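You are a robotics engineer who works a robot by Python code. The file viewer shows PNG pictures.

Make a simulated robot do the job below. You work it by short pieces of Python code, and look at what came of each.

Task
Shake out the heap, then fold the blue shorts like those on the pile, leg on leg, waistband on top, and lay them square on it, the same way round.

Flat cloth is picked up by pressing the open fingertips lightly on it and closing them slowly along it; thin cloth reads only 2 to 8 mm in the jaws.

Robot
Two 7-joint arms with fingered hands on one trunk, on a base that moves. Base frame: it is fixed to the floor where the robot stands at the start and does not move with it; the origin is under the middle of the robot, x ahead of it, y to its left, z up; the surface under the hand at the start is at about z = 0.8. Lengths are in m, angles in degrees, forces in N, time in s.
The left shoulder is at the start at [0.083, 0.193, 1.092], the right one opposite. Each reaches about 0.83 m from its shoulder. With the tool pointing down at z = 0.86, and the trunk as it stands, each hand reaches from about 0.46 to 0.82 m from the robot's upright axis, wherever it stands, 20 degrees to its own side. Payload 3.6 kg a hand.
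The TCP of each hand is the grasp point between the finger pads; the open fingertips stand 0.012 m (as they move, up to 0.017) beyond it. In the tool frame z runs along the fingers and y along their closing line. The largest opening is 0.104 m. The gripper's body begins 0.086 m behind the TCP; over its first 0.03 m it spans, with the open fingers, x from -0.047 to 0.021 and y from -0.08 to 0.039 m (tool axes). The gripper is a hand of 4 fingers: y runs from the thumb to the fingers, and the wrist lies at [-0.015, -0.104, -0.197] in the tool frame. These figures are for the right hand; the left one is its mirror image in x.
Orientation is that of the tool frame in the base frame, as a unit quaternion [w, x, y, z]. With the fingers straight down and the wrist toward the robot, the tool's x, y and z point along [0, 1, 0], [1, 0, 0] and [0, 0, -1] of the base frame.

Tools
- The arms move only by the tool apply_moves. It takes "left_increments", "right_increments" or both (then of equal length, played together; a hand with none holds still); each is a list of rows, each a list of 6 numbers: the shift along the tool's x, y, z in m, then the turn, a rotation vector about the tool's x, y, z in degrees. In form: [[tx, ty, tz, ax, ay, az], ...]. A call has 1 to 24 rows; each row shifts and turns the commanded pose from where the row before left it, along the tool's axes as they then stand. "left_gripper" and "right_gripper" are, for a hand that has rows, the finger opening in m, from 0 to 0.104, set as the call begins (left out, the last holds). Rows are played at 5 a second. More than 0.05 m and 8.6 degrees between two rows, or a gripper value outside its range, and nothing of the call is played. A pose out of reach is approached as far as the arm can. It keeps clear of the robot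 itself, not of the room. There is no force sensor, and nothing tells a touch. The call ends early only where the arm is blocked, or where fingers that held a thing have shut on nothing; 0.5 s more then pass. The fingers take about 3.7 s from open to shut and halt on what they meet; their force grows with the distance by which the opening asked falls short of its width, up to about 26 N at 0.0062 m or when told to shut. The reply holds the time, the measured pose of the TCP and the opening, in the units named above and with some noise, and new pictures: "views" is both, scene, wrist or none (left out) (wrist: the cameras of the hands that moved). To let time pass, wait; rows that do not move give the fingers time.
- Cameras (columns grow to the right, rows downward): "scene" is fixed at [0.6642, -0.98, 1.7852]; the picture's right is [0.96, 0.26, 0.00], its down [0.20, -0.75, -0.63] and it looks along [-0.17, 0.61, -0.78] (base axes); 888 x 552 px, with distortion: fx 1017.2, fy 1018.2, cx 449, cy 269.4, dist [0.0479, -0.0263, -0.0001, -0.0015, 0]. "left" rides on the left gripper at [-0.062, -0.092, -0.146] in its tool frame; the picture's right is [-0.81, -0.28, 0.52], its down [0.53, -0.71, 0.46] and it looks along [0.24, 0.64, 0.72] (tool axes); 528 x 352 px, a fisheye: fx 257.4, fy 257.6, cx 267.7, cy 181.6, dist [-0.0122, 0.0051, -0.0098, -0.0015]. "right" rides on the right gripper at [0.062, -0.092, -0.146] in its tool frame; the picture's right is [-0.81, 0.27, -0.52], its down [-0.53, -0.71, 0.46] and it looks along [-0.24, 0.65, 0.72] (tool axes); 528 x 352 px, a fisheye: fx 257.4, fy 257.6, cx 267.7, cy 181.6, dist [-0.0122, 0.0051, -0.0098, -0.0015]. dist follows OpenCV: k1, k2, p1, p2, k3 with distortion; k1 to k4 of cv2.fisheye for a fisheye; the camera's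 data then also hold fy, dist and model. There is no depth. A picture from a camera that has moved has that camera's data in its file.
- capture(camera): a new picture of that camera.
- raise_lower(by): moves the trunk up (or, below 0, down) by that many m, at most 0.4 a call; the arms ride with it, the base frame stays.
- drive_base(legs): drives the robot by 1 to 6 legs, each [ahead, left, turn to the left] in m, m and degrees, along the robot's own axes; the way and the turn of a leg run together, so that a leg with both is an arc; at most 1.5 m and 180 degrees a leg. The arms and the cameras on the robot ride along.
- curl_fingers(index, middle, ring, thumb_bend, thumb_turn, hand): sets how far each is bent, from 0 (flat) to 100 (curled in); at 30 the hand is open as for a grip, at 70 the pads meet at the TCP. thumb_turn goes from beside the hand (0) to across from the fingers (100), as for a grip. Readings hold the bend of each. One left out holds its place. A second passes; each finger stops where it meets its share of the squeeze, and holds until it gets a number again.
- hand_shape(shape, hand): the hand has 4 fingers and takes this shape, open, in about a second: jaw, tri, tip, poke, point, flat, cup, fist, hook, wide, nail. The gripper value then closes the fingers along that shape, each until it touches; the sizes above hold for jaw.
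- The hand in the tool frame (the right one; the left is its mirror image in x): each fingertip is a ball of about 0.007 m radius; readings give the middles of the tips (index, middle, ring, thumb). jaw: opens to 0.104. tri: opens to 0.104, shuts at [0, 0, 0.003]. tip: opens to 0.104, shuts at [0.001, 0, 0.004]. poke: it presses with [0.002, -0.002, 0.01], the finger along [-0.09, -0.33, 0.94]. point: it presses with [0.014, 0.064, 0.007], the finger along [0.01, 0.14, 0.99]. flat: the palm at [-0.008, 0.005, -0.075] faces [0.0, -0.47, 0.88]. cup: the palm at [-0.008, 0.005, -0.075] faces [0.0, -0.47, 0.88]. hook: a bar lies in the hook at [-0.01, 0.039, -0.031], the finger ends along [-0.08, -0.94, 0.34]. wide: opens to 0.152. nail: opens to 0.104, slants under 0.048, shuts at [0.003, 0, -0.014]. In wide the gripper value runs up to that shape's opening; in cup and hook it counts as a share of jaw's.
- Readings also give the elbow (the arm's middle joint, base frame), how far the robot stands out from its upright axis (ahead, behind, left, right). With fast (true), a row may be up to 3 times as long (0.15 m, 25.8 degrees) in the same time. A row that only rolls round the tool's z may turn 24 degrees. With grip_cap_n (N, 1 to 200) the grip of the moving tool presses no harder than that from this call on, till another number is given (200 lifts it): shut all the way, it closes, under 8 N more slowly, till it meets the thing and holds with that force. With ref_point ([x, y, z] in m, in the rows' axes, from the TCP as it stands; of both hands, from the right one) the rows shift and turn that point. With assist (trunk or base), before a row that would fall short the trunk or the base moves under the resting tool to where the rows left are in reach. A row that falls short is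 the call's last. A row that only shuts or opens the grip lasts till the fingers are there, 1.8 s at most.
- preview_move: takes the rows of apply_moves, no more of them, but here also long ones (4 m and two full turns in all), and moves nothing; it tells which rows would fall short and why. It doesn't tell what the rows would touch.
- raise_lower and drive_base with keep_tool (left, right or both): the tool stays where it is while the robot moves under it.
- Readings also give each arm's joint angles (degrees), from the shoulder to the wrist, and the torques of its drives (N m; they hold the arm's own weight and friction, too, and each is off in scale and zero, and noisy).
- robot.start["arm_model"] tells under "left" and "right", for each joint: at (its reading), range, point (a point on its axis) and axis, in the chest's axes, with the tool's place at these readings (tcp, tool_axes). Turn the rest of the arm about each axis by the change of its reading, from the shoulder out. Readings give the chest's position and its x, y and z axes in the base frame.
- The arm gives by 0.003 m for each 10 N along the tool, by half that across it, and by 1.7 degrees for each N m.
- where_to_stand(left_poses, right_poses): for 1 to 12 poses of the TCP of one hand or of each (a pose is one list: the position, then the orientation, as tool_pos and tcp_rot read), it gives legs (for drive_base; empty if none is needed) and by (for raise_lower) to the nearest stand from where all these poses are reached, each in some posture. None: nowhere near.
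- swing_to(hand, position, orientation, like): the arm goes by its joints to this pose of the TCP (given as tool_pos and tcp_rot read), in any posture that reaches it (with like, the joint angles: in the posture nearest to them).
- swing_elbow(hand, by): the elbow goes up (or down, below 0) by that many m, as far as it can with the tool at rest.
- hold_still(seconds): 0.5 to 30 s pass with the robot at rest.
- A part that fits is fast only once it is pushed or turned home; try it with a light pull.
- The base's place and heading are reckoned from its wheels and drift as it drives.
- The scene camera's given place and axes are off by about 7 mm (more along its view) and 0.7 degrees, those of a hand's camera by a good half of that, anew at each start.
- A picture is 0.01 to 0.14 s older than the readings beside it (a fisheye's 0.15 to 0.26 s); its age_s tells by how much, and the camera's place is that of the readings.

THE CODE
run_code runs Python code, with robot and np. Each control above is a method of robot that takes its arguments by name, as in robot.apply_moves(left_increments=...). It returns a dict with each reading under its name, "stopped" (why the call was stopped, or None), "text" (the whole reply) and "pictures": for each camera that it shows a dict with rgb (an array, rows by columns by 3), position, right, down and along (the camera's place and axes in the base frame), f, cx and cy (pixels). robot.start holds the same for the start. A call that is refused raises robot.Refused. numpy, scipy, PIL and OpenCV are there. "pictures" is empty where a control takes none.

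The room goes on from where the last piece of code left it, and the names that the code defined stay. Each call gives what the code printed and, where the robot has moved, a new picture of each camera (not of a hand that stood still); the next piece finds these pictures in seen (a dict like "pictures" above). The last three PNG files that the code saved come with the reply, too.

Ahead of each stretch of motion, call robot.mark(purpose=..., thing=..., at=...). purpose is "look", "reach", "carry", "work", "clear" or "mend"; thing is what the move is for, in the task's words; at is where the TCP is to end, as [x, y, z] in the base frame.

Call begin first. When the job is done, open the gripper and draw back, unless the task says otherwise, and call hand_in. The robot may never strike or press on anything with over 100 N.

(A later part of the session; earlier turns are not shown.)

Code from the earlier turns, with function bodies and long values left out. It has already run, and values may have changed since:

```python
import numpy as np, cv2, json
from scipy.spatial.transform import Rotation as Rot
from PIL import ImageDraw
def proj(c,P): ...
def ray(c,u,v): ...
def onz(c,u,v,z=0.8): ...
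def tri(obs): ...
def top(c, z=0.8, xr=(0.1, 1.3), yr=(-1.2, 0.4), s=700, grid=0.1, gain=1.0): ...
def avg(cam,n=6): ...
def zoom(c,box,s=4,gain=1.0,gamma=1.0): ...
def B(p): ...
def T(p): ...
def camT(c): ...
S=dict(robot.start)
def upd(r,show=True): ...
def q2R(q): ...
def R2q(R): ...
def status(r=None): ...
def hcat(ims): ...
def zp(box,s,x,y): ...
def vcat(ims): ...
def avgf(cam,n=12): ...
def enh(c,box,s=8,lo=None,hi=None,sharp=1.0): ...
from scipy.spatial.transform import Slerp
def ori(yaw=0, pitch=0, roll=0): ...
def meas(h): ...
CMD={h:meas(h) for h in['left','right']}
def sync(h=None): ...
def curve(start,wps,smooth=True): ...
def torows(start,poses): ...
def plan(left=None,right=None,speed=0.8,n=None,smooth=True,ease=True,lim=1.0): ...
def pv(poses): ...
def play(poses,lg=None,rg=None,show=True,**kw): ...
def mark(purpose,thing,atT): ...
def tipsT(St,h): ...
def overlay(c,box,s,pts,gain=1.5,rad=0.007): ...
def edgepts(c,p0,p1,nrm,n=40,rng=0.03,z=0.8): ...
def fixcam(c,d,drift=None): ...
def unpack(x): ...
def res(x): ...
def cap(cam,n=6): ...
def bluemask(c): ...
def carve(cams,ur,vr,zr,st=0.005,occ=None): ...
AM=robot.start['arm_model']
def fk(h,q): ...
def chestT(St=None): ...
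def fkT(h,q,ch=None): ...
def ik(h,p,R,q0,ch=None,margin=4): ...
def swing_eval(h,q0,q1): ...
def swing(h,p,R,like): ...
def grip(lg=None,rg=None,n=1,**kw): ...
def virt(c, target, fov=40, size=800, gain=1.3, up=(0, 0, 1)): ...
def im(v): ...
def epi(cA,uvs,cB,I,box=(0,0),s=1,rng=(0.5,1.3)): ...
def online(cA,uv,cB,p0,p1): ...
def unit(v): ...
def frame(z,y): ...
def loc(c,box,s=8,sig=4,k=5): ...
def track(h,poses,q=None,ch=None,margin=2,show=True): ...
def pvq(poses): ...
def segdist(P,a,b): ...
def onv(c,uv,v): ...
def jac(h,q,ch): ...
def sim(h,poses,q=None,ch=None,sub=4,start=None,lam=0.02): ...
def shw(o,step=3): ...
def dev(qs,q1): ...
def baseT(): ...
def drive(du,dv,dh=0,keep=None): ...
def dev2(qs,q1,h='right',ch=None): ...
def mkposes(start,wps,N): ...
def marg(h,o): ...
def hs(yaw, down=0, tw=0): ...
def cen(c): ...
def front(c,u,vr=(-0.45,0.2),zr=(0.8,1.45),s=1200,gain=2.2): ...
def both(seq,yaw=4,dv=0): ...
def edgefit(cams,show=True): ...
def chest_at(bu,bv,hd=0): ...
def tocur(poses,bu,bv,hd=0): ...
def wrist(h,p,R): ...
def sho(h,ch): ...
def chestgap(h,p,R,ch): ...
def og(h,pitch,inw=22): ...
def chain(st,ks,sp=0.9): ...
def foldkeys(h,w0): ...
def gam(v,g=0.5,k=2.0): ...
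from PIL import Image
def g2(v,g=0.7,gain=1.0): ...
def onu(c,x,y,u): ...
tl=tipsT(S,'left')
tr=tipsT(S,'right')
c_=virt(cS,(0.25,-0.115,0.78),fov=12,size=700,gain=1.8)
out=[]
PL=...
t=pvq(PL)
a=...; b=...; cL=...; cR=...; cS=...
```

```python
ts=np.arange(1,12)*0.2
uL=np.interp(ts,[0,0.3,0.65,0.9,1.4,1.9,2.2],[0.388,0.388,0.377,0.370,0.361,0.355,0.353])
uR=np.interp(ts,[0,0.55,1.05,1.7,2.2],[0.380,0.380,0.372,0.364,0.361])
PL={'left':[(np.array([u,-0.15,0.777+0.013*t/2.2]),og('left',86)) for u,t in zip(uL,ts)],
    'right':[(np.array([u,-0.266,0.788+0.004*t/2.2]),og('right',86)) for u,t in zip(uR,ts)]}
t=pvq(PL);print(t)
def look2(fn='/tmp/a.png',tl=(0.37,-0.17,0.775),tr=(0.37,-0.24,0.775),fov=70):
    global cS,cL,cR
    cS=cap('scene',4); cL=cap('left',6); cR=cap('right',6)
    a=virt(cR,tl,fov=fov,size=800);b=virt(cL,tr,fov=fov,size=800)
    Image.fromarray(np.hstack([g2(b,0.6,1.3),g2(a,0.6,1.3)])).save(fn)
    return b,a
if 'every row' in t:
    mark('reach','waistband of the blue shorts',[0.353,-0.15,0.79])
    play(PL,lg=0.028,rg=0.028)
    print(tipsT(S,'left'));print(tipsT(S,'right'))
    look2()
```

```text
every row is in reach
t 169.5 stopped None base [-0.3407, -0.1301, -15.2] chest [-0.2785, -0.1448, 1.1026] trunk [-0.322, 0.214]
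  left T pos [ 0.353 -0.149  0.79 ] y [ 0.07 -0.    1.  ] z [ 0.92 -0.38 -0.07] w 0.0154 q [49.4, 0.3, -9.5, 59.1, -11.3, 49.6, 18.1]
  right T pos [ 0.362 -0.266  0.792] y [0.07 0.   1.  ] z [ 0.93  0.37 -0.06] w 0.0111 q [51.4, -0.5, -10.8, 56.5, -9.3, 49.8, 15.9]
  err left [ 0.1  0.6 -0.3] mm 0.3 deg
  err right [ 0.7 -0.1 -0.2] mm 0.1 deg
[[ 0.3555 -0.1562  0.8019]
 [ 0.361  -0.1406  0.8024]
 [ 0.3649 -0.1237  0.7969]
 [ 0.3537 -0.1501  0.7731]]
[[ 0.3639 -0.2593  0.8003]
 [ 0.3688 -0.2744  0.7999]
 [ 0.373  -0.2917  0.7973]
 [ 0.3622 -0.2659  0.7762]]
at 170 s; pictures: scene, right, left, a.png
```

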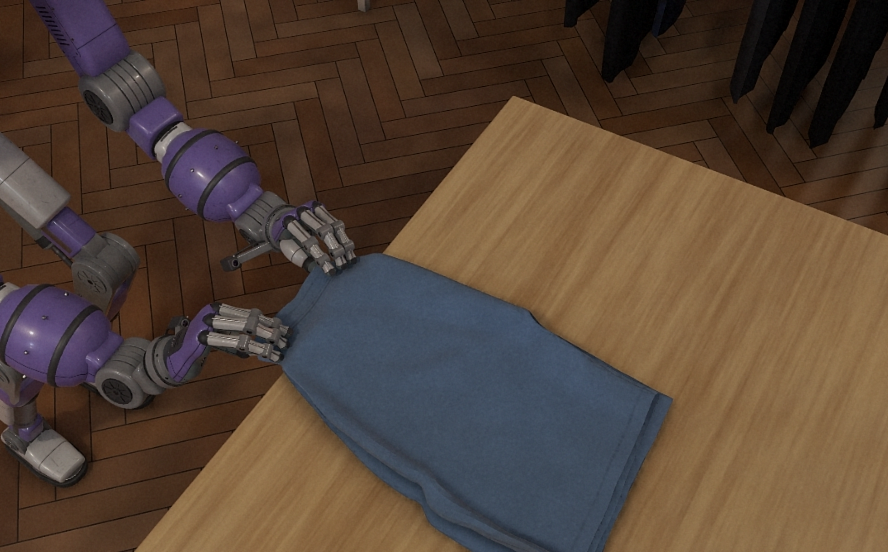

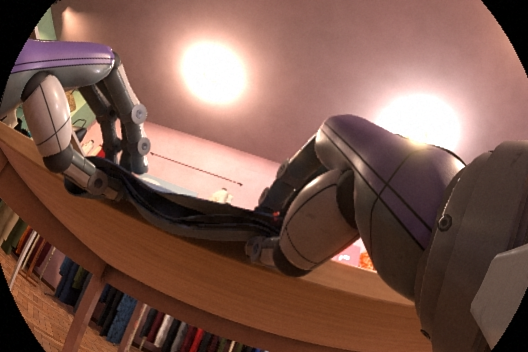

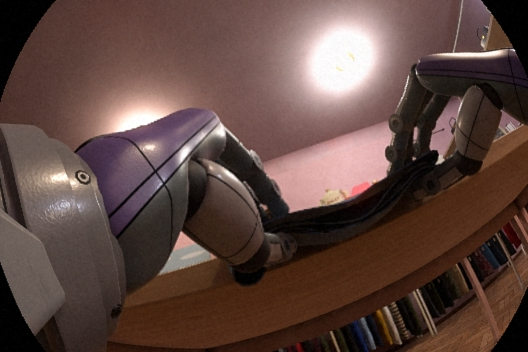

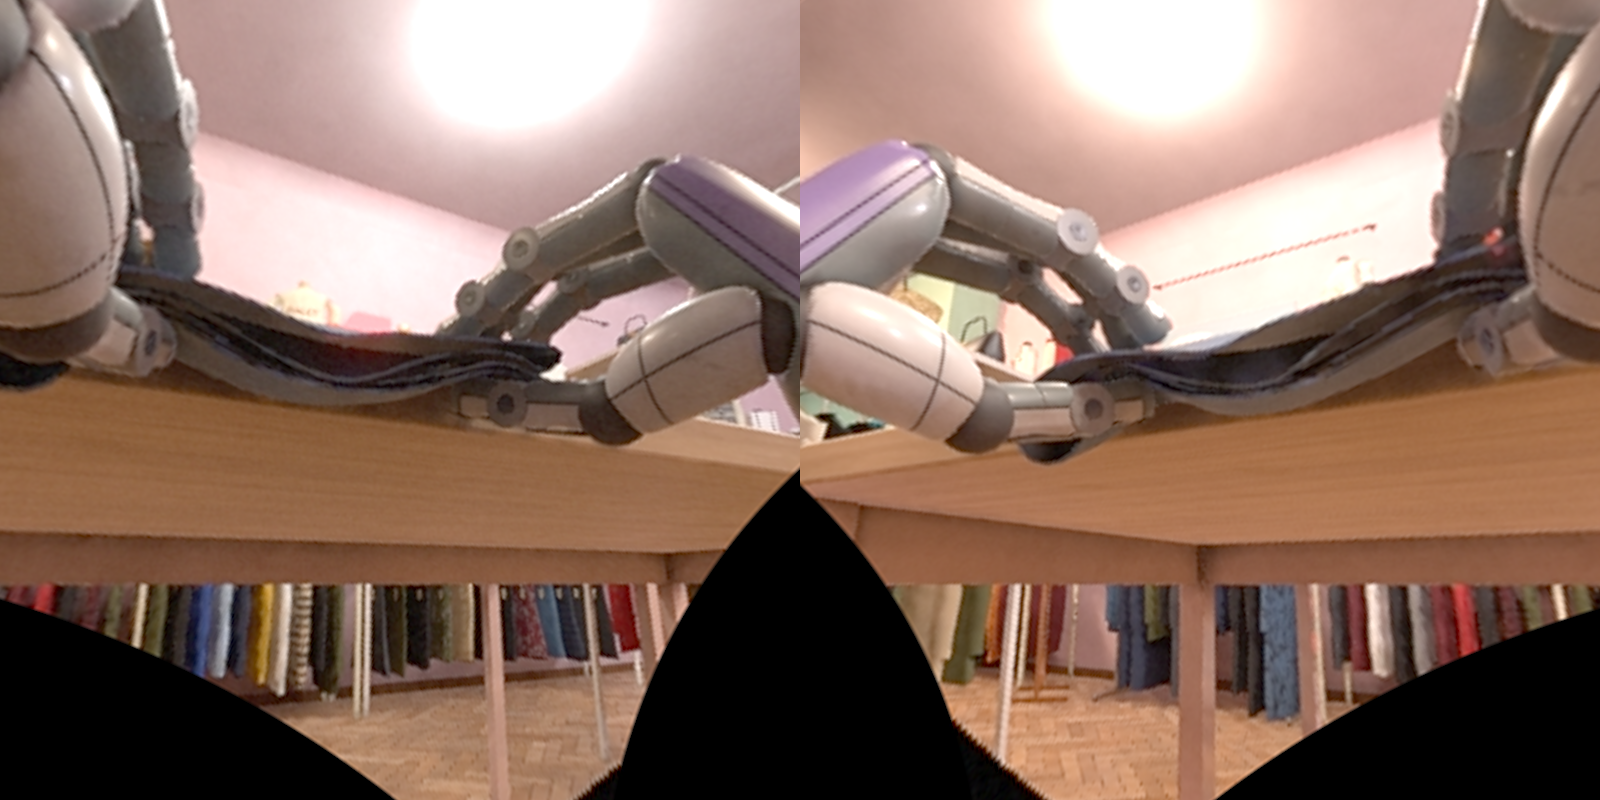

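```python
def pair(u,z,pit,dv=0.0,du=0.006,vl=-0.148,vr=-0.268,inw=22):
    return (np.array([u,vl+dv,z]),og('left',pit,inw)),(np.array([u+du,vr+dv,z]),og('right',pit,inw))
K=[pair(0.335,0.835,72),pair(0.285,0.895,52),pair(0.215,0.95,33)]
PL=plan(left=[k[0] for k in K],right=[k[1] for k in K],speed=0.5)
for h in PL:
    o=sim(h,PL[h],lam=0.01,sub=3);print(h,len(o),marg(h,o));shw(o,4)
t=pvq(PL);print(t)
```

```text
left 14 (np.float64(2.0), 4)
0 [ 47.   1. -10.  65. -11.  44.  19.] 0.0 0.0 [-0.11 -0.02  0.8 ]
4 [ 39.   8. -15.  99. -10.   4.  29.] 0.0 0.0 [-0.15  0.02  0.79]
8 [ 40.  17. -19. 123.  -2. -34.  33.] 0.0 0.0 [-0.15  0.06  0.8 ]
12 [ 49.  18. -19. 140.   9. -73.  36.] 0.0 0.0 [-0.11  0.07  0.81]
13 [ 51.  17. -19. 142.  10. -78.  37.] 0.0 0.0 [-0.1   0.06  0.81]
right 14 (np.float64(4.0), 4)
0 [ 49.   0. -11.  63.  -9.  44.  17.] 0.0 0.0 [-0.1 -0.4  0.8]
4 [ 40.   7. -16.  97.  -8.   4.  26.] 0.0 0.0 [-0.15 -0.44  0.79]
8 [ 41.  13. -19. 121.  -1. -34.  29.] 0.0 0.0 [-0.15 -0.47  0.79]
12 [ 49.  13. -19. 138.   7. -74.  32.] 0.0 0.0 [-0.1  -0.47  0.8 ]
13 [ 51.  12. -19. 140.   8. -79.  33.] 0.0 0.0 [-0.09 -0.46  0.81]
every row is in reach
at 170 s; pictures: scene
```

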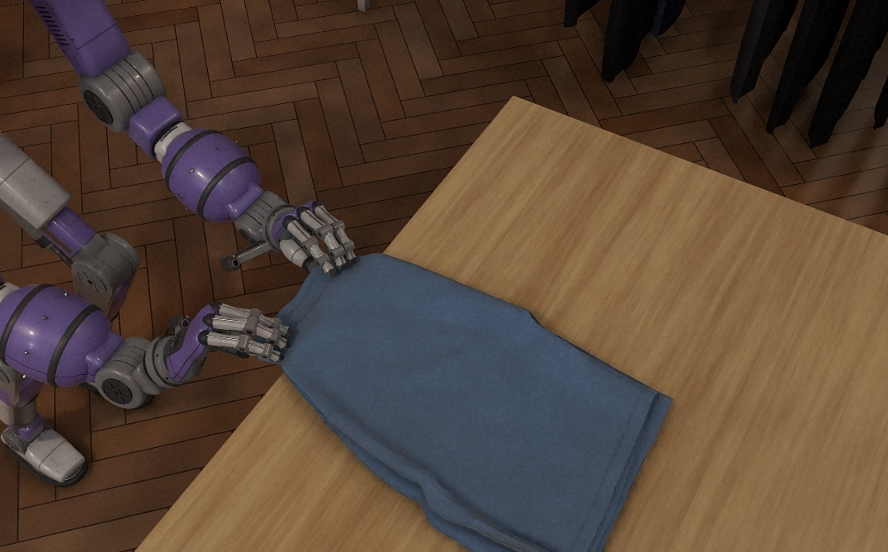

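```python
status()
mark('reach','waistband of the blue shorts',[0.353,-0.15,0.79])
grip(lg=0.0,rg=0.0,n=3)
K=[pair(0.335,0.835,72),pair(0.285,0.895,52),pair(0.215,0.95,31)]
PL=plan(left=[k[0] for k in K],right=[k[1] for k in K],speed=0.5)
t=pvq(PL);print(t)
if 'every row' in t:
    mark('work','blue shorts: draw the waistband up for the cross fold',[0.215,-0.148,0.95])
    play(PL)
    cS=cap('scene',4); cL=cap('left',4); cR=cap('right',4)
    top(cS,0.806,(0.3,0.9),(-0.5,0.05),1400,0.05,1.5).save('/tmp/t.png')
```

```text
t 169.5 stopped None base [-0.3407, -0.1301, -15.2] chest [-0.2785, -0.1448, 1.1026] trunk [-0.322, 0.214]
  left T pos [ 0.353 -0.149  0.79 ] y [ 0.07 -0.    1.  ] z [ 0.92 -0.38 -0.07] w 0.0154 q [49.4, 0.3, -9.5, 59.1, -11.3, 49.6, 18.1]
  right T pos [ 0.362 -0.266  0.792] y [0.07 0.   1.  ] z [ 0.93  0.37 -0.06] w 0.0111 q [51.4, -0.5, -10.8, 56.5, -9.3, 49.8, 15.9]
t 170.9 stopped None base [-0.3407, -0.1301, -15.2] chest [-0.2786, -0.1448, 1.1026] trunk [-0.322, 0.214]
  left T pos [ 0.353 -0.149  0.79 ] y [ 0.07 -0.    1.  ] z [ 0.92 -0.38 -0.07] w 0.0025 q [49.4, 0.2, -9.5, 59.1, -11.2, 49.7, 18.1]
  right T pos [ 0.362 -0.266  0.792] y [0.07 0.   1.  ] z [ 0.93  0.37 -0.06] w 0.0 q [51.4, -0.5, -10.8, 56.5, -9.3, 49.9, 15.9]
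  err left [ 0.2  0.6 -0.1] mm 0.2 deg
  err right [0.7 0.  0.1] mm 0.1 deg
every row is in reach
t 174.5 stopped None base [-0.3408, -0.1301, -15.2] chest [-0.2783, -0.1449, 1.1021] trunk [-0.322, 0.214]
  left T pos [ 0.215 -0.148  0.95 ] y [ 0.85 -0.01  0.52] z [ 0.48 -0.38 -0.79] w 0.0 q [52.5, 18.0, -19.0, 141.3, 12.1, -80.6, 37.7]
  right T pos [ 0.221 -0.268  0.949] y [ 0.85 -0.    0.52] z [ 0.48  0.37 -0.79] w 0.0 q [51.9, 11.9, -18.1, 139.8, 9.5, -81.6, 32.8]
  err left [ 0.  -0.4 -0. ] mm 0.5 deg
  err right [-0.1 -0.4 -0.7] mm 0.3 deg
at 174 s; pictures: scene, right, left, t.png
```

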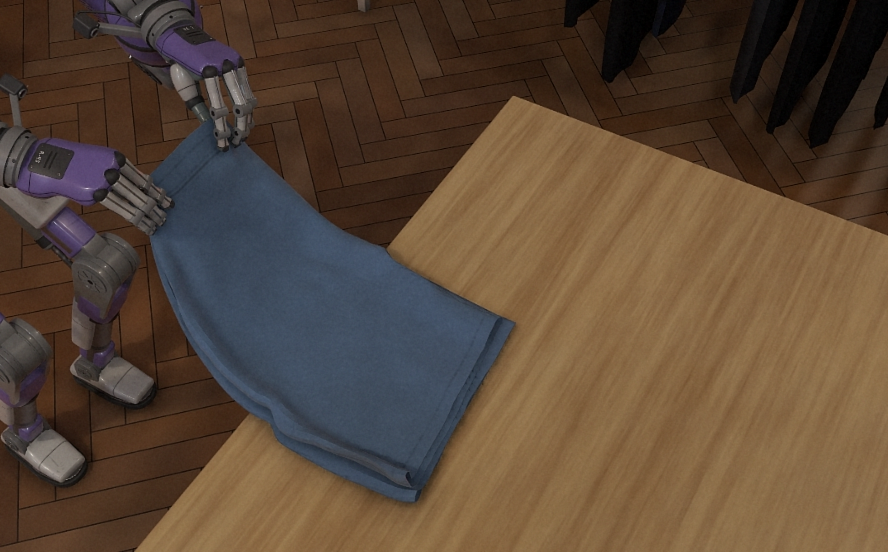

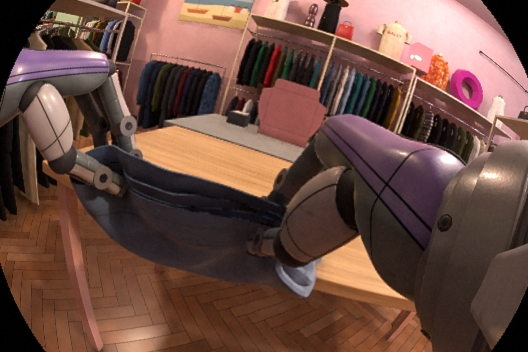

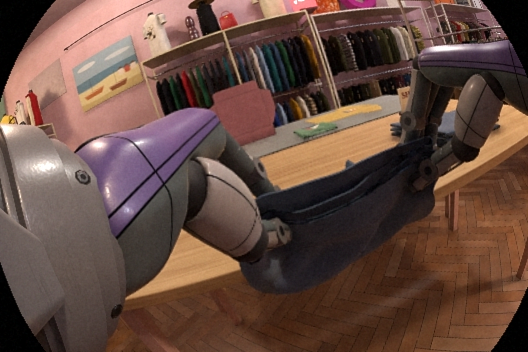

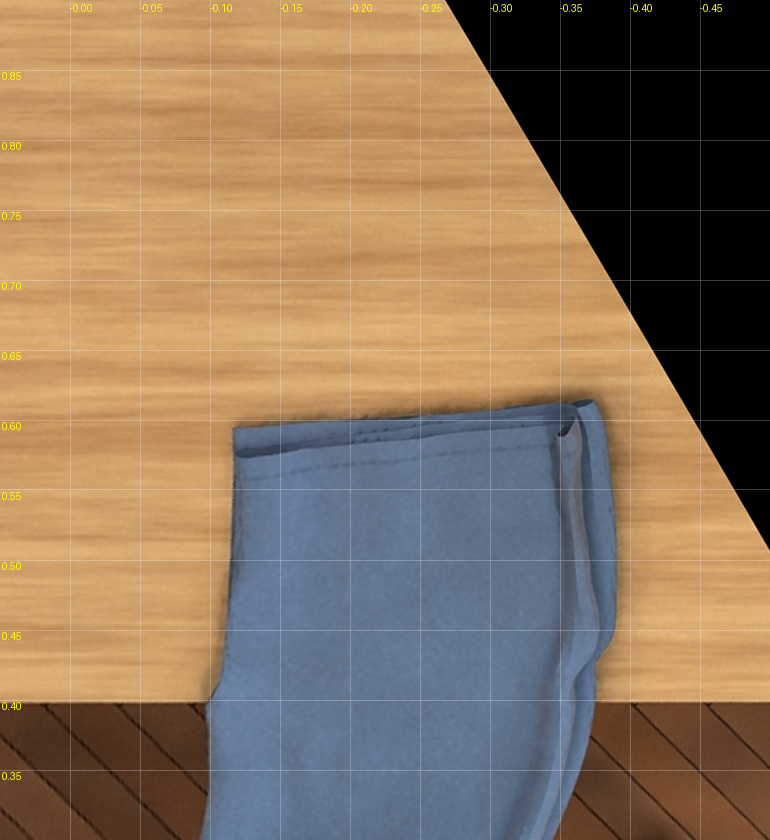

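```python
zoom(cS,(220,370,460,520),5,1.8).save('/tmp/z.png')
for u,z,p in((0.18,0.95,31),(0.18,0.95,22),(0.185,0.96,15),(0.19,0.99,20),(0.18,0.93,18),(0.175,0.92,10)):
    k=pair(u,z,p);PL=plan(left=[k[0]],right=[k[1]],speed=0.5)
    print(u,z,p,[ (sim(h,PL[h],lam=0.01,sub=3)[-1][0].round().tolist(),round(sim(h,PL[h],lam=0.01,sub=3)[-1][1],1)) for h in PL],pvq(PL)[:200])
```

```text
0.18 0.95 31 [([51.0, 18.0, -20.0, 144.0, 10.0, -82.0, 39.0], np.float64(22.4)), ([50.0, 12.0, -20.0, 143.0, 8.0, -83.0, 34.0], np.float64(16.7))] left hand would fall short: row 1, 2 (row 1: joint 4 at its end (1 is at the shoulder); short by 0.005 m and 0.0 degrees; the last pose is in reach with the trunk moved by 0.05 m; with assist the robo
0.18 0.95 22 [([57.0, 16.0, -19.0, 144.0, 17.0, -96.0, 41.0], np.float64(9.1)), ([56.0, 10.0, -18.0, 144.0, 13.0, -98.0, 36.0], np.float64(0.0))] left hand would fall short: row 3, 4 (row 3: joint 4 at its end (1 is at the shoulder); short by 0.008 m and 2.0 degrees; the last pose is in reach with the trunk moved by 0.05 m; with assist the robo
0.185 0.96 15 [([64.0, 14.0, -17.0, 141.0, 23.0, -107.0, 43.0], np.float64(0.0)), ([64.0, 8.0, -16.0, 140.0, 18.0, -108.0, 38.0], np.float64(0.0))] every row is in reach
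0.19 0.99 20 [([68.0, 14.0, -17.0, 142.0, 22.0, -107.0, 43.0], np.float64(0.0)), ([67.0, 7.0, -16.0, 141.0, 17.0, -108.0, 37.0], np.float64(0.0))] every row is in reach
0.18 0.93 18 [([55.0, 16.0, -18.0, 144.0, 18.0, -98.0, 42.0], np.float64(0.0)), ([55.0, 10.0, -17.0, 142.0, 14.0, -99.0, 36.0], np.float64(0.0))] every row is in reach
0.175 0.92 10 [([59.0, 15.0, -17.0, 140.0, 23.0, -105.0, 44.0], np.float64(0.0)), ([58.0, 8.0, -16.0, 139.0, 18.0, -107.0, 38.0], np.float64(0.0))] every row is in reach
at 174 s; pictures: scene, z.png
```

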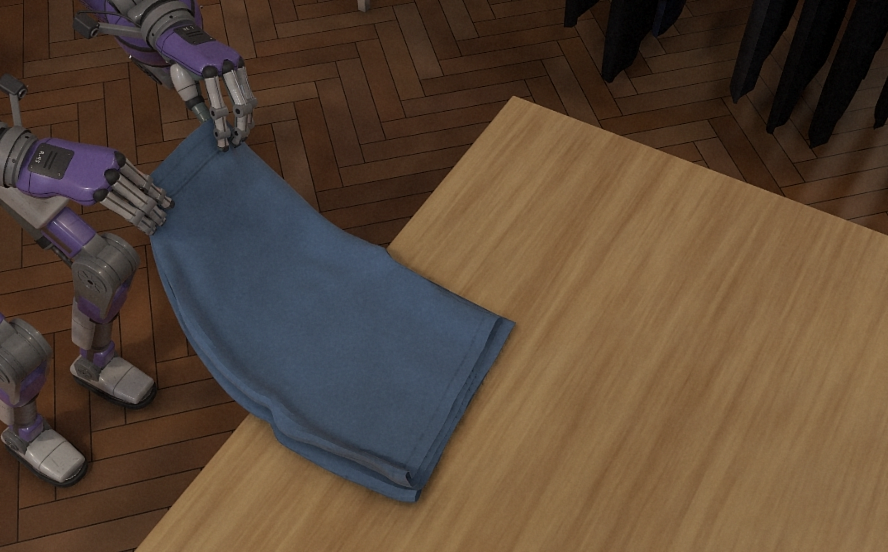

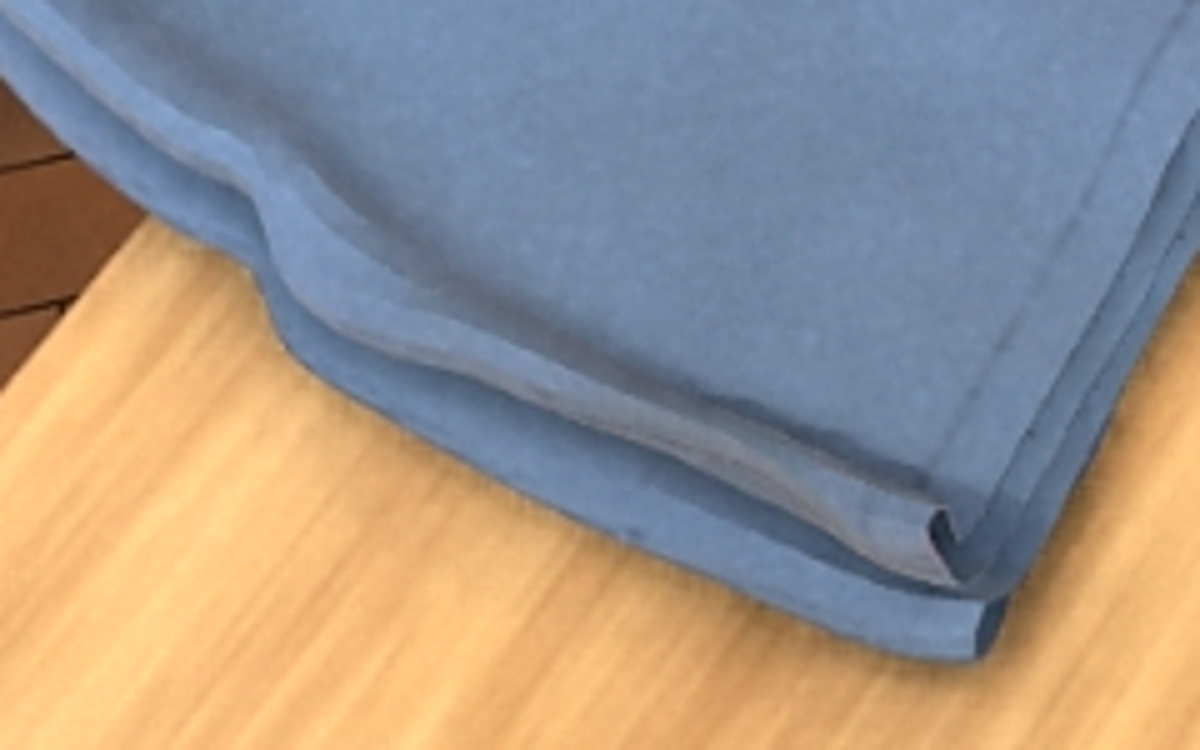

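```python
K=[pair(0.197,0.975,22),pair(0.19,0.995,19)]
P1=plan(left=[k[0] for k in K],right=[k[1] for k in K],speed=0.4)
print(pvq(P1))
for dr,pf in((0.21,-15),(0.21,-22),(0.18,-15),(0.24,-22),(0.24,-15)):
    K=[pair(0.197,0.975,22),pair(0.19,0.995,19),pair(0.215,1.01,19),pair(0.485-dr,0.965,12),pair(0.55-dr,0.895,-3),pair(0.596-dr,0.84,pf)]
    P2={h:chain(CMD[h],[k[i] for k in K],0.8) for i,h in enumerate(('left','right'))}
    print(dr,pf,len(P2['left']),pvq(P2)[:250])
    for h in P2:
        o=sim(h,P2[h],lam=0.01,sub=3);print('  ',h,marg(h,o),o[-1][0].round(),round(o[-1][1],1),round(o[-1][2],1))
```

```text
every row is in reach
0.21 -15 11 every row is in reach
   left (np.float64(2.0), 4) [ 90.   5. -18.  60.  30. -87.  26.] 0.0 0.0
   right (np.float64(4.0), 4) [ 91.   1. -13.  57.  25. -87.  24.] 0.0 0.0
0.21 -22 12 every row is in reach
   left (np.float64(2.0), 4) [ 97.   3. -18.  47.  32. -89.  25.] 0.0 0.0
   right (np.float64(4.0), 4) [ 98.  -0. -13.  43.  26. -88.  22.] 0.0 0.0
0.18 -15 12 every row is in reach
   left (np.float64(2.0), 4) [ 98.   2. -18.  44.  31. -80.  21.] 0.1 0.0
   right (np.float64(4.0), 4) [100.  -1. -13.  39.  26. -79.  19.] 0.1 0.0
0.24 -22 12 every row is in reach
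   left (np.float64(2.0), 4) [ 89.   5. -17.  63.  32. -95.  29.] 0.0 0.0
   right (np.float64(4.0), 4) [ 90.   1. -13.  60.  26. -95.  26.] 0.0 0.0
0.24 -15 11 every row is in reach
   left (np.float64(2.0), 4) [ 84.   6. -17.  72.  30. -92.  30.] 0.0 0.0
   right (np.float64(4.0), 4) [ 85.   2. -13.  70.  25. -92.  27.] 0.0 0.0
at 174 s; pictures: scene
```

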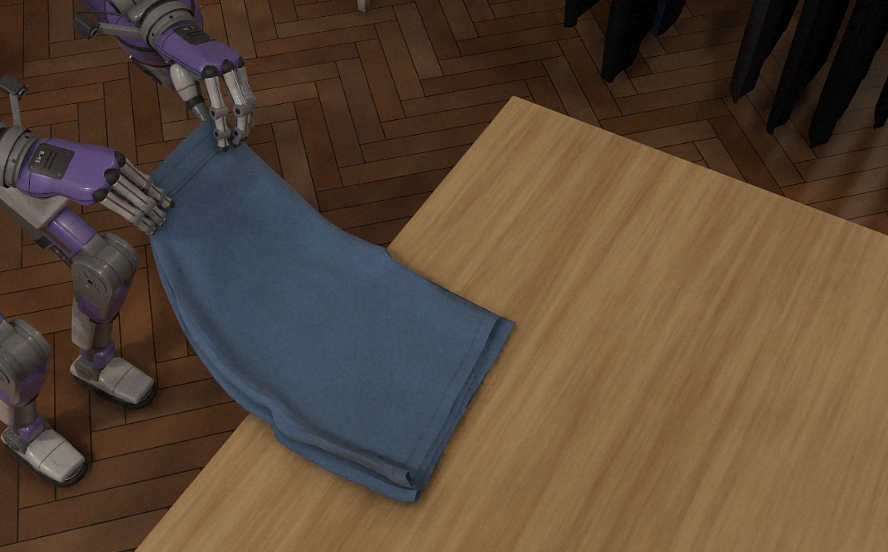

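```python
mark('work','blue shorts: draw the waistband up for the cross fold',[0.19,-0.148,0.995])
play(P1)
cS=cap('scene',4)
top(cS,0.806,(0.3,0.7),(-0.5,0.05),1800,0.05,1.5).save('/tmp/t.png')
```

```text
t 176.6 stopped None base [-0.3407, -0.1301, -15.2] chest [-0.2784, -0.1448, 1.1024] trunk [-0.322, 0.214]
  left T pos [ 0.191 -0.148  0.994] y [ 0.95 -0.01  0.33] z [ 0.3  -0.37 -0.88] w 0.0 q [69.3, 13.3, -16.4, 141.4, 23.5, -108.6, 43.1]
  right T pos [ 0.195 -0.268  0.995] y [0.94 0.01 0.33] z [ 0.3   0.38 -0.88] w 0.0 q [70.7, 14.0, -19.2, 140.2, 22.8, -107.3, 45.3]
  err left [ 0.9  0.4 -0.7] mm 0.3 deg
  err right [-0.7  0.  -0.3] mm 0.3 deg
at 177 s; pictures: scene, right, left, t.png
```

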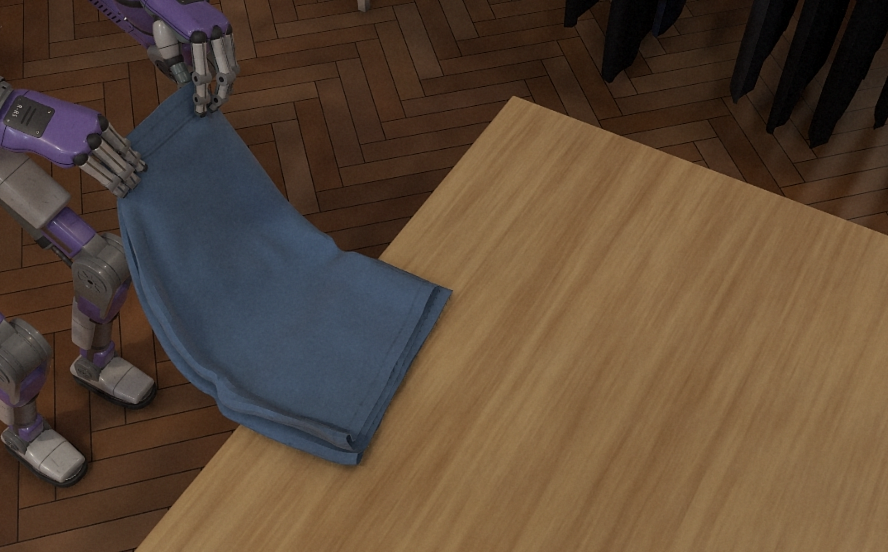

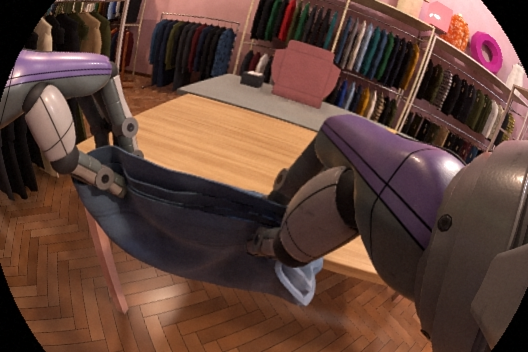

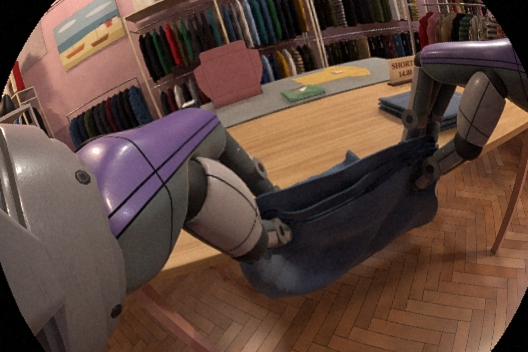

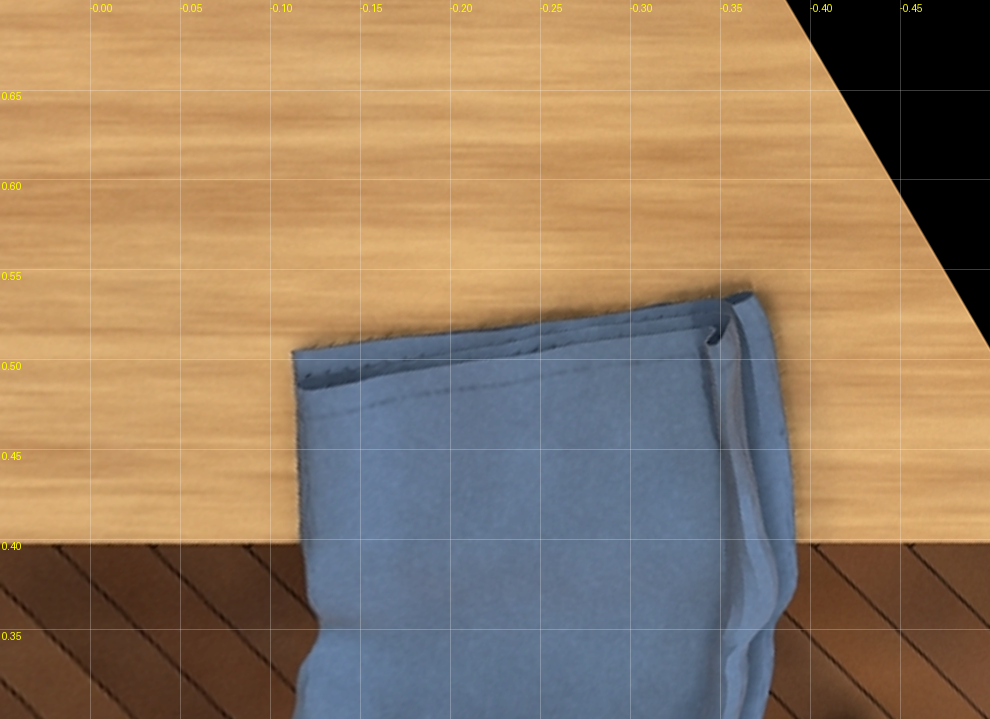

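```python
c2=cap('scene',4);print('change',np.abs(c2['f32']-cS['f32']).mean())
RZ=lambda d:Rot.from_euler('z',d,degrees=True).as_matrix()
def pairR(c,z,pit,yaw=0,sep=0.12,inw=22,skew=0.0):
    e2=RZ(yaw+skew)@np.array([0,1,0.]);c=np.array([c[0],c[1],z])
    return (c+e2*sep/2,RZ(yaw)@og('left',pit,inw)),(c-e2*sep/2,RZ(yaw)@og('right',pit,inw))
bu0,bv0=baseT()[0]
for dr in (0.12,0.14,0.16):
    KK=[pairR((0.40,-0.207),0.99,19,1,skew=3),pairR((0.463,-0.204),0.95,10,2,skew=3),pairR((0.513,-0.20),0.89,-4,3,skew=3),pairR((0.547,-0.1975),0.84,-20,3,skew=3)]
    KN=[pairR((0.50,-0.23),0.93,15,0,0.2),pairR((0.33,-0.24),0.92,35,0,0.2),pairR((0.27,-0.24),0.82,70,0,0.2),pairR((0.29,-0.24),0.76,90,0,0.2),pairR((0.385,-0.24),0.755,98,0,0.2)]
    P2={h:chain(CMD[h],tocur([k[i] for k in KK+KN],bu0+dr,bv0),0.9) for i,h in enumerate(('left','right'))}
    print(dr,len(P2['left']),pvq(P2)[:330])
    for h in P2:
        o=sim(h,P2[h],lam=0.01,sub=3);print('  ',h,marg(h,o),o[-1][0].round(),round(max(x[1] for x in o),1))
```

```text
change 0.9458028
0.12 29 every row is in reach
   left (np.float64(2.0), 4) [ 42.  -1.  -5.  53. -14.  75.  13.] 0.2
   right (np.float64(2.0), 4) [ 43.   9. -14.  53.  -1.  75.  12.] 15.6
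0.14 29 left hand would fall short: row 15, 16, 20 (row 15: joint 4 at its end (1 is at the shoulder); short by 0.007 m and 1.0 degrees; another posture of the arm reaches the last pose; with assist the robot looks for a place from which the rows are in reach) | right hand would fall short: row 15, 16, 17 (row 15: joint 4 at its end (1 
   left (np.float64(1.0), 4) [ 38.  -1.  -5.  58. -15.  73.  14.] 13.3
   right (np.float64(1.0), 4) [ 39.  10. -13.  58.  -1.  74.  12.] 13.2
0.16 29 left hand would fall short: row 15, 16, 17, 18, 19 (row 15: joint 4 at its end (1 is at the shoulder); short by 0.027 m and 3.0 degrees; another posture of the arm reaches the last pose; with assist the robot looks for a place from which the rows are in reach) | right hand would fall short: row 15, 16, 17, 18, 19 (row 15: joint 
   left (np.float64(0.0), 4) [ 34.  -1.  -6.  63. -15.  73.  13.] 26.5
   right (np.float64(0.0), 4) [ 35.  10. -13.  63.  -1.  73.  12.] 26.5
at 177 s; pictures: scene
```

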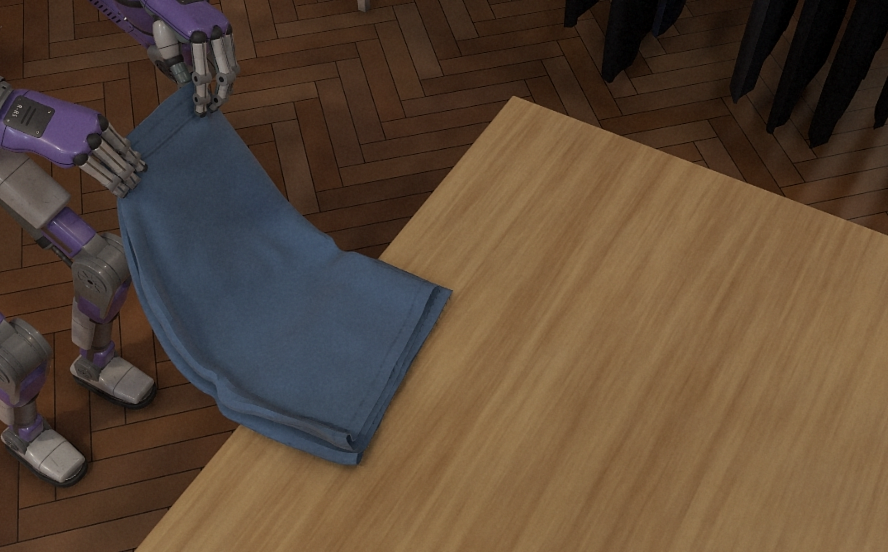

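```python
k=pairR((0.285,-0.207),1.005,19,1,skew=2.5)
PL=plan(left=[k[0]],right=[k[1]],speed=0.5)
t=pvq(PL);print(t)
KK=[k,pairR((0.353,-0.204),0.95,10,2,skew=3),pairR((0.403,-0.20),0.89,-4,3,skew=3),pairR((0.437,-0.1975),0.84,-19,3,skew=3),pairR((0.465,-0.1975),0.85,-10,3,skew=3)]
P2={h:chain(CMD[h],[k_[i] for k_ in KK],0.9) for i,h in enumerate(('left','right'))}
print(pvq(P2))
for h in P2:
    o=sim(h,P2[h],lam=0.01,sub=3);print('  ',h,marg(h,o),o[-3][0].round(),o[-1][0].round(),round(max(x[1] for x in o),1))
if 'every row' in t:
    mark('work','blue shorts: fold the waistband over the legs',[0.395,-0.147,1.005])
    play(PL)
    drive(0.11,0)
    cS=cap('scene',4); cL=cap('left',4); cR=cap('right',4)
    top(cS,0.806,(0.3,0.7),(-0.5,0.05),1800,0.05,1.5).save('/tmp/t.png')
```

```text
every row is in reach
right hand would fall short: row 9 (row 9: the arm is stretched; short by 0.016 m and 4.0 degrees; the last pose is in reach with the trunk moved by -0.1 m; with assist the robot looks for a place from which the rows are in reach)
   left (np.float64(9.0), 4) [109.  -0. -16.  20.  31. -73.  18.] [107.   0. -17.  24.  30. -67.  17.] 1.0
   right (np.float64(11.0), 4) [109.  -3. -21.  20.  34. -74.  15.] [109.  -2. -18.  20.  33. -66.  12.] 24.0
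t 178.4 stopped None base [-0.3408, -0.1301, -15.2] chest [-0.2784, -0.1448, 1.1024] trunk [-0.322, 0.214]
  left T pos [ 0.282 -0.147  1.005] y [0.95 0.02 0.33] z [ 0.31 -0.37 -0.88] w 0.0 q [76.5, 11.9, -16.4, 121.8, 22.7, -97.6, 37.9]
  right T pos [ 0.289 -0.267  1.005] y [0.95 0.01 0.32] z [ 0.29  0.38 -0.88] w 0.0 q [78.1, 12.5, -18.5, 119.2, 24.2, -95.4, 38.4]
  err left [ 0.4  0.2 -0.3] mm 0.1 deg
  err right [ 0.4  0.  -0.4] mm 0.3 deg
t 179.9 stopped None base [-0.237, -0.1597, -15.0] chest [-0.1731, -0.1727, 1.1024] trunk [-0.322, 0.214]
  left T pos [ 0.391 -0.146  1.004] y [0.95 0.02 0.33] z [ 0.31 -0.37 -0.88] w 0.0 q [76.4, 11.9, -16.4, 121.8, 22.6, -97.5, 38.0]
  right T pos [ 0.398 -0.266  1.004] y [0.95 0.01 0.33] z [ 0.3   0.38 -0.88] w 0.0 q [78.0, 12.5, -18.5, 119.3, 24.1, -95.4, 38.4]
base T (array([-0.1868, -0.2163]), np.float64(0.1999999999999993))
at 181 s; pictures: scene, right, left, t.png
```

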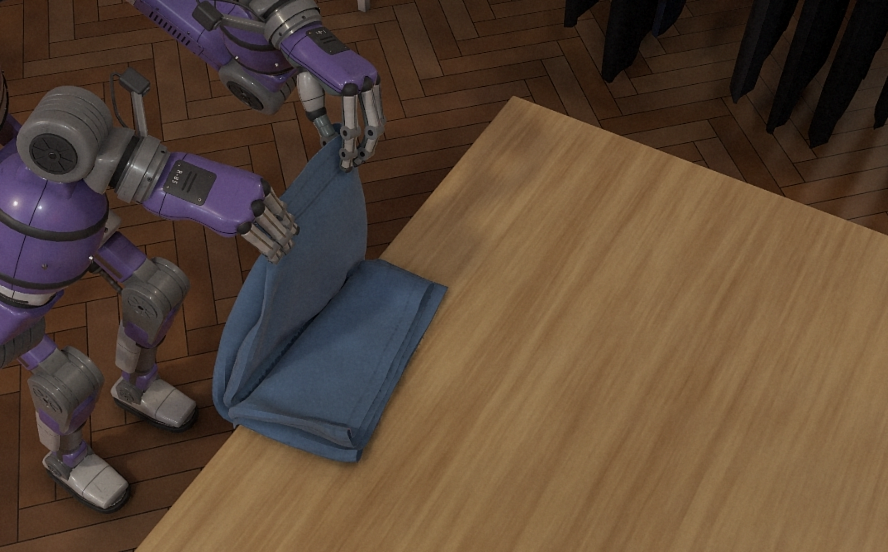

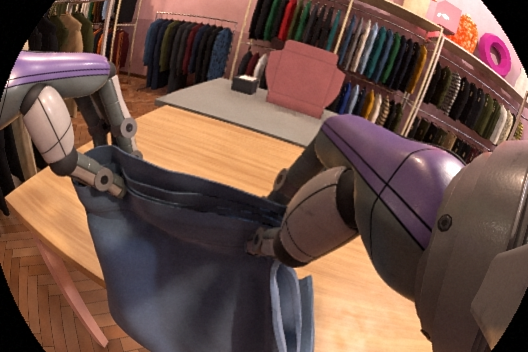

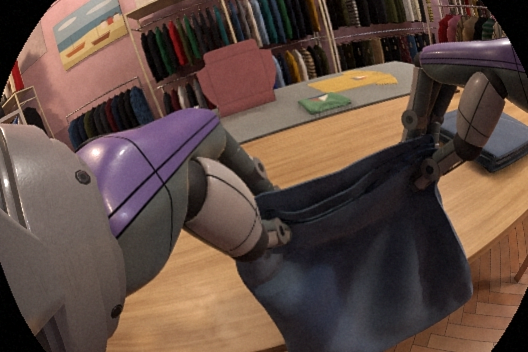

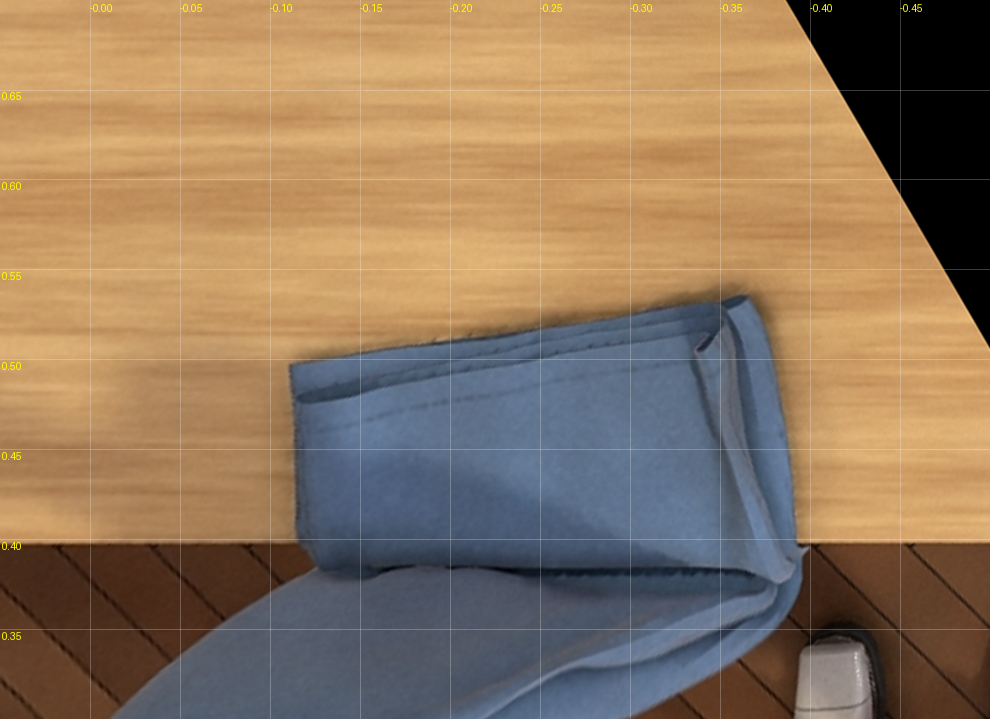

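```python
KK=[pairR((0.425,-0.206),0.975,15,2,skew=3),pairR((0.468,-0.203),0.935,8,3,skew=3.5),pairR((0.510,-0.199),0.88,-3,4,skew=4),pairR((0.543,-0.195),0.834,-13,4,skew=4)]
PL=plan(left=[k[0] for k in KK],right=[k[1] for k in KK],speed=0.45)
t=pvq(PL);print(t,len(PL['left']))
for h in PL:
    o=sim(h,PL[h],lam=0.01,sub=3);print('  ',h,marg(h,o),o[-1][0].round(),round(max(x[1] for x in o),1))
if 'every row' in t:
    mark('work','blue shorts: fold the waistband over the legs',list(KK[-1][0][0]))
    play(PL)
    cS=cap('scene',4); cL=cap('left',4); cR=cap('right',4)
    top(cS,0.812,(0.3,0.7),(-0.5,0.05),1800,0.05,1.5).save('/tmp/t.png')
```

```text
right hand would fall short: row 12 (row 12: the arm is stretched; short by 0.004 m and 1.0 degrees; the last pose is in reach with the trunk moved by -0.05 m; with assist the robot looks for a place from which the rows are in reach) 12
   left (np.float64(19.0), 6) [ 96.   3. -17.  45.  28. -77.  24.] 0.0
   right (np.float64(14.0), 4) [110.  -3. -19.  16.  35. -66.  11.] 4.4
at 181 s; pictures: scene
```

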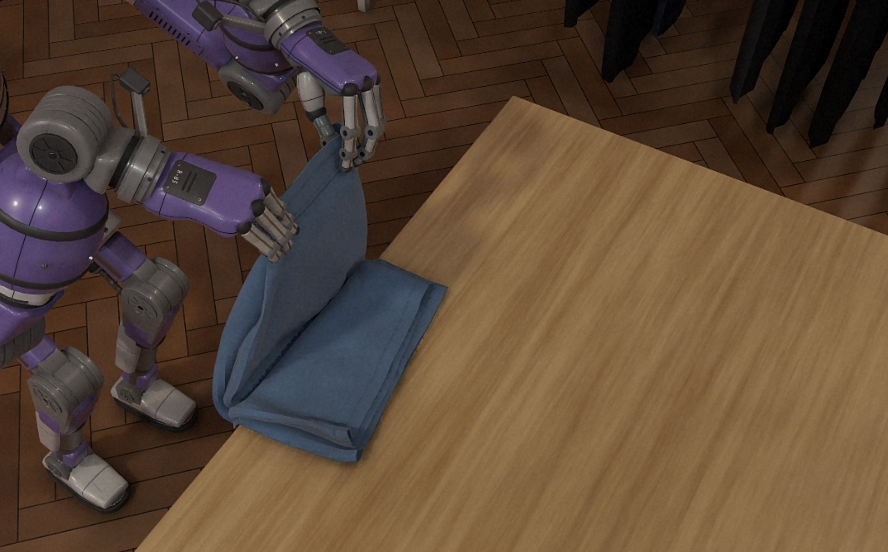

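```python
KK=[pairR((0.425,-0.206),0.975,15,2,skew=3),pairR((0.468,-0.203),0.935,9,2,skew=4.5),pairR((0.510,-0.199),0.88,0,3,skew=5),pairR((0.542,-0.195),0.834,-8,3,skew=5)]
PL=plan(left=[k[0] for k in KK],right=[k[1] for k in KK],speed=0.45)
t=pvq(PL);print(t,len(PL['left']))
for h in PL:
    o=sim(h,PL[h],lam=0.01,sub=3);print('  ',h,marg(h,o),o[-1][0].round(),round(max(x[1] for x in o),1))
if 'every row' in t:
    mark('work','blue shorts: fold the waistband over the legs',list(KK[-1][0][0]))
    play(PL)
    cS=cap('scene',4); cL=cap('left',4); cR=cap('right',4)
    top(cS,0.812,(0.3,0.7),(-0.5,0.05),1800,0.05,1.5).save('/tmp/t.png')
```

```text
every row is in reach 12
   left (np.float64(18.0), 6) [ 91.   5. -17.  54.  28. -76.  24.] 0.0
   right (np.float64(21.0), 6) [100.   0. -20.  37.  33. -69.  16.] 0.0
t 184.7 stopped None base [-0.2366, -0.1598, -15.0] chest [-0.1735, -0.1725, 1.1023] trunk [-0.322, 0.214]
  left T pos [ 0.532 -0.135  0.834] y [ 0.99  0.05 -0.14] z [-0.11 -0.38 -0.92] w 0.0 q [92.9, 9.4, -27.7, 55.1, 36.7, -73.4, 29.3]
  right T pos [ 0.55  -0.254  0.834] y [ 0.99  0.05 -0.14] z [-0.15  0.37 -0.92] w 0.0 q [101.6, 3.1, -30.6, 36.2, 41.7, -66.8, 19.5]
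  err left [-1.2  0.2  0.3] mm 0.2 deg
  err right [-0.5  0.4  0.2] mm 0.2 deg
at 186 s; pictures: scene, right, left, t.png
```

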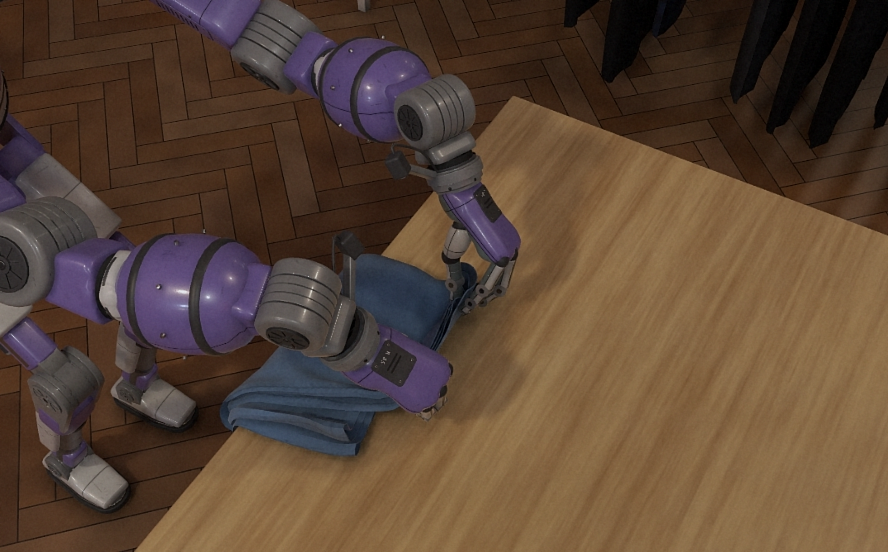

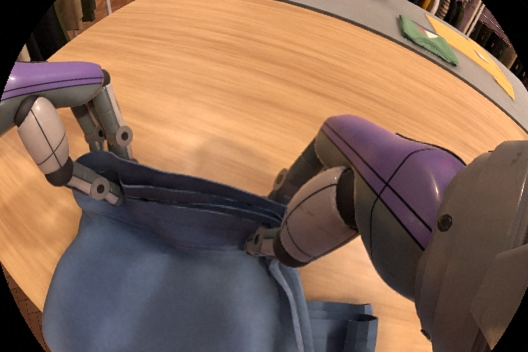

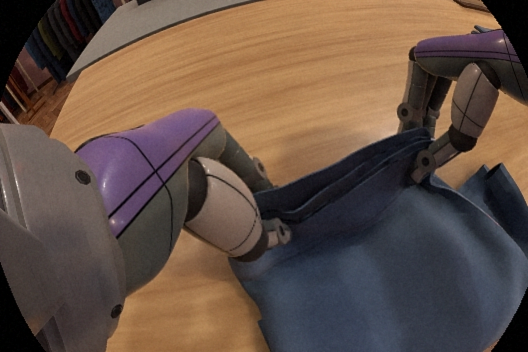

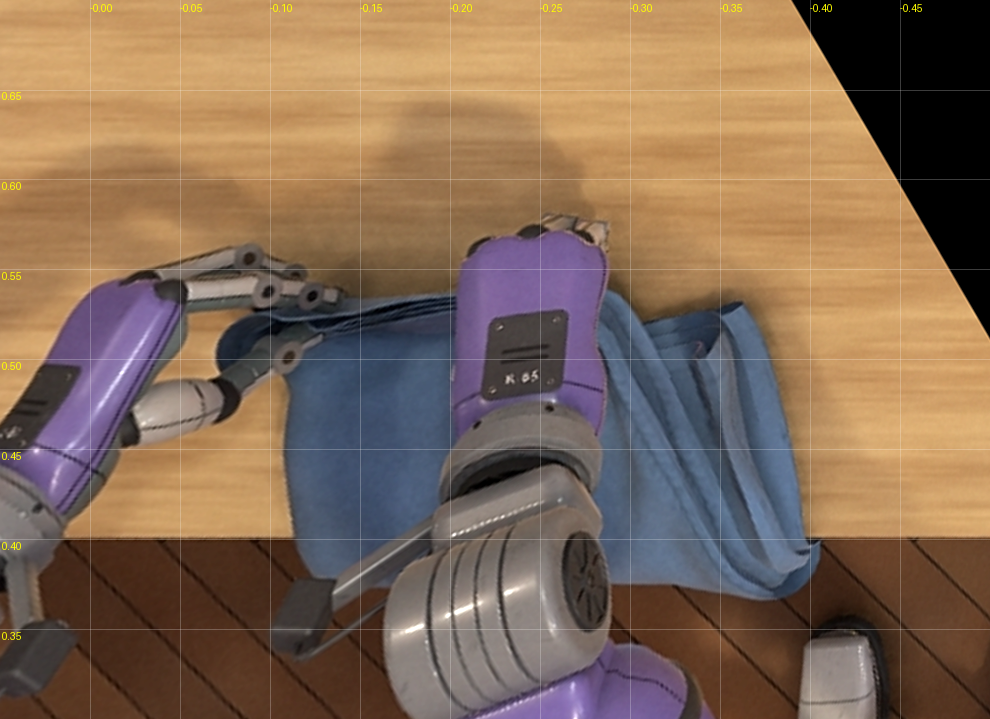

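```python
def seq(keys,n):  # keys: list of (row index, (pos,R)); linear interpolation in rows
    out=[];idx=[k[0] for k in keys];sl=Slerp(idx,Rot.from_matrix([k[1][1] for k in keys]));P=np.array([k[1][0] for k in keys])
    for i in range(1,n+1):
        out.append((np.array([np.interp(i,idx,P[:,j]) for j in range(3)]),sl(i).as_matrix()))
    return out
e1=RZ(8)@np.array([1,0,0.])
def fw(d,z,p): 
    c=np.array([0.542,-0.195,0])+d*e1;return pairR(c,z,p,3,skew=5)
KS=[(2,fw(0.002,0.835,-8)),(6,fw(0.03,0.841,0)),(9,fw(0.052,0.837,8)),(11,fw(0.066,0.835,12)),(13,fw(0.072,0.85,16)),(15,fw(0.06,0.895,21)),(17,fw(0.02,0.935,24))]
PL={h:seq([(0,CMD[h])]+[(i,k[j]) for i,k in KS],17) for j,h in enumerate(('left','right'))}
t=pvq(PL);print(t)
for h in PL:
    o=sim(h,PL[h],lam=0.01,sub=3);print('  ',h,marg(h,o),min(x[0][3] for x in o).round(),round(max(x[1] for x in o),1))
if 'every row' in t:
    mark('clear','blue shorts: let the waistband down flat',list(KS[-1][1][0][0]))
    play(PL,lg=0.05,rg=0.05)
    cS=cap('scene',4); cL=cap('left',4); cR=cap('right',4)
    hcat([top(c,0.812,(0.3,0.7),(-0.5,0.0),1300,0.05,1.5) for c in (cS,cL,cR)]).save('/tmp/t.png')
```

```text
every row is in reach
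   left (np.float64(31.0), 2) 48.0 0.0
   right (np.float64(21.0), 4) 23.0 0.0
t 192.0 stopped None base [-0.2366, -0.1598, -15.0] chest [-0.1732, -0.1726, 1.1029] trunk [-0.322, 0.214]
  left T pos [ 0.552 -0.132  0.935] y [0.91 0.05 0.4 ] z [ 0.39 -0.35 -0.85] w 0.0499 q [83.6, 14.6, -25.4, 82.9, 23.4, -60.0, 32.7]
  right T pos [ 0.57  -0.252  0.935] y [0.91 0.05 0.4 ] z [ 0.35  0.39 -0.85] w 0.0501 q [88.9, 11.8, -29.5, 73.1, 29.8, -54.3, 27.7]
  err left [-1.1  1.   0.3] mm 0.4 deg
  err right [-0.3 -0.4 -0. ] mm 0.3 deg
at 192 s; pictures: scene, right, left, t.png
```

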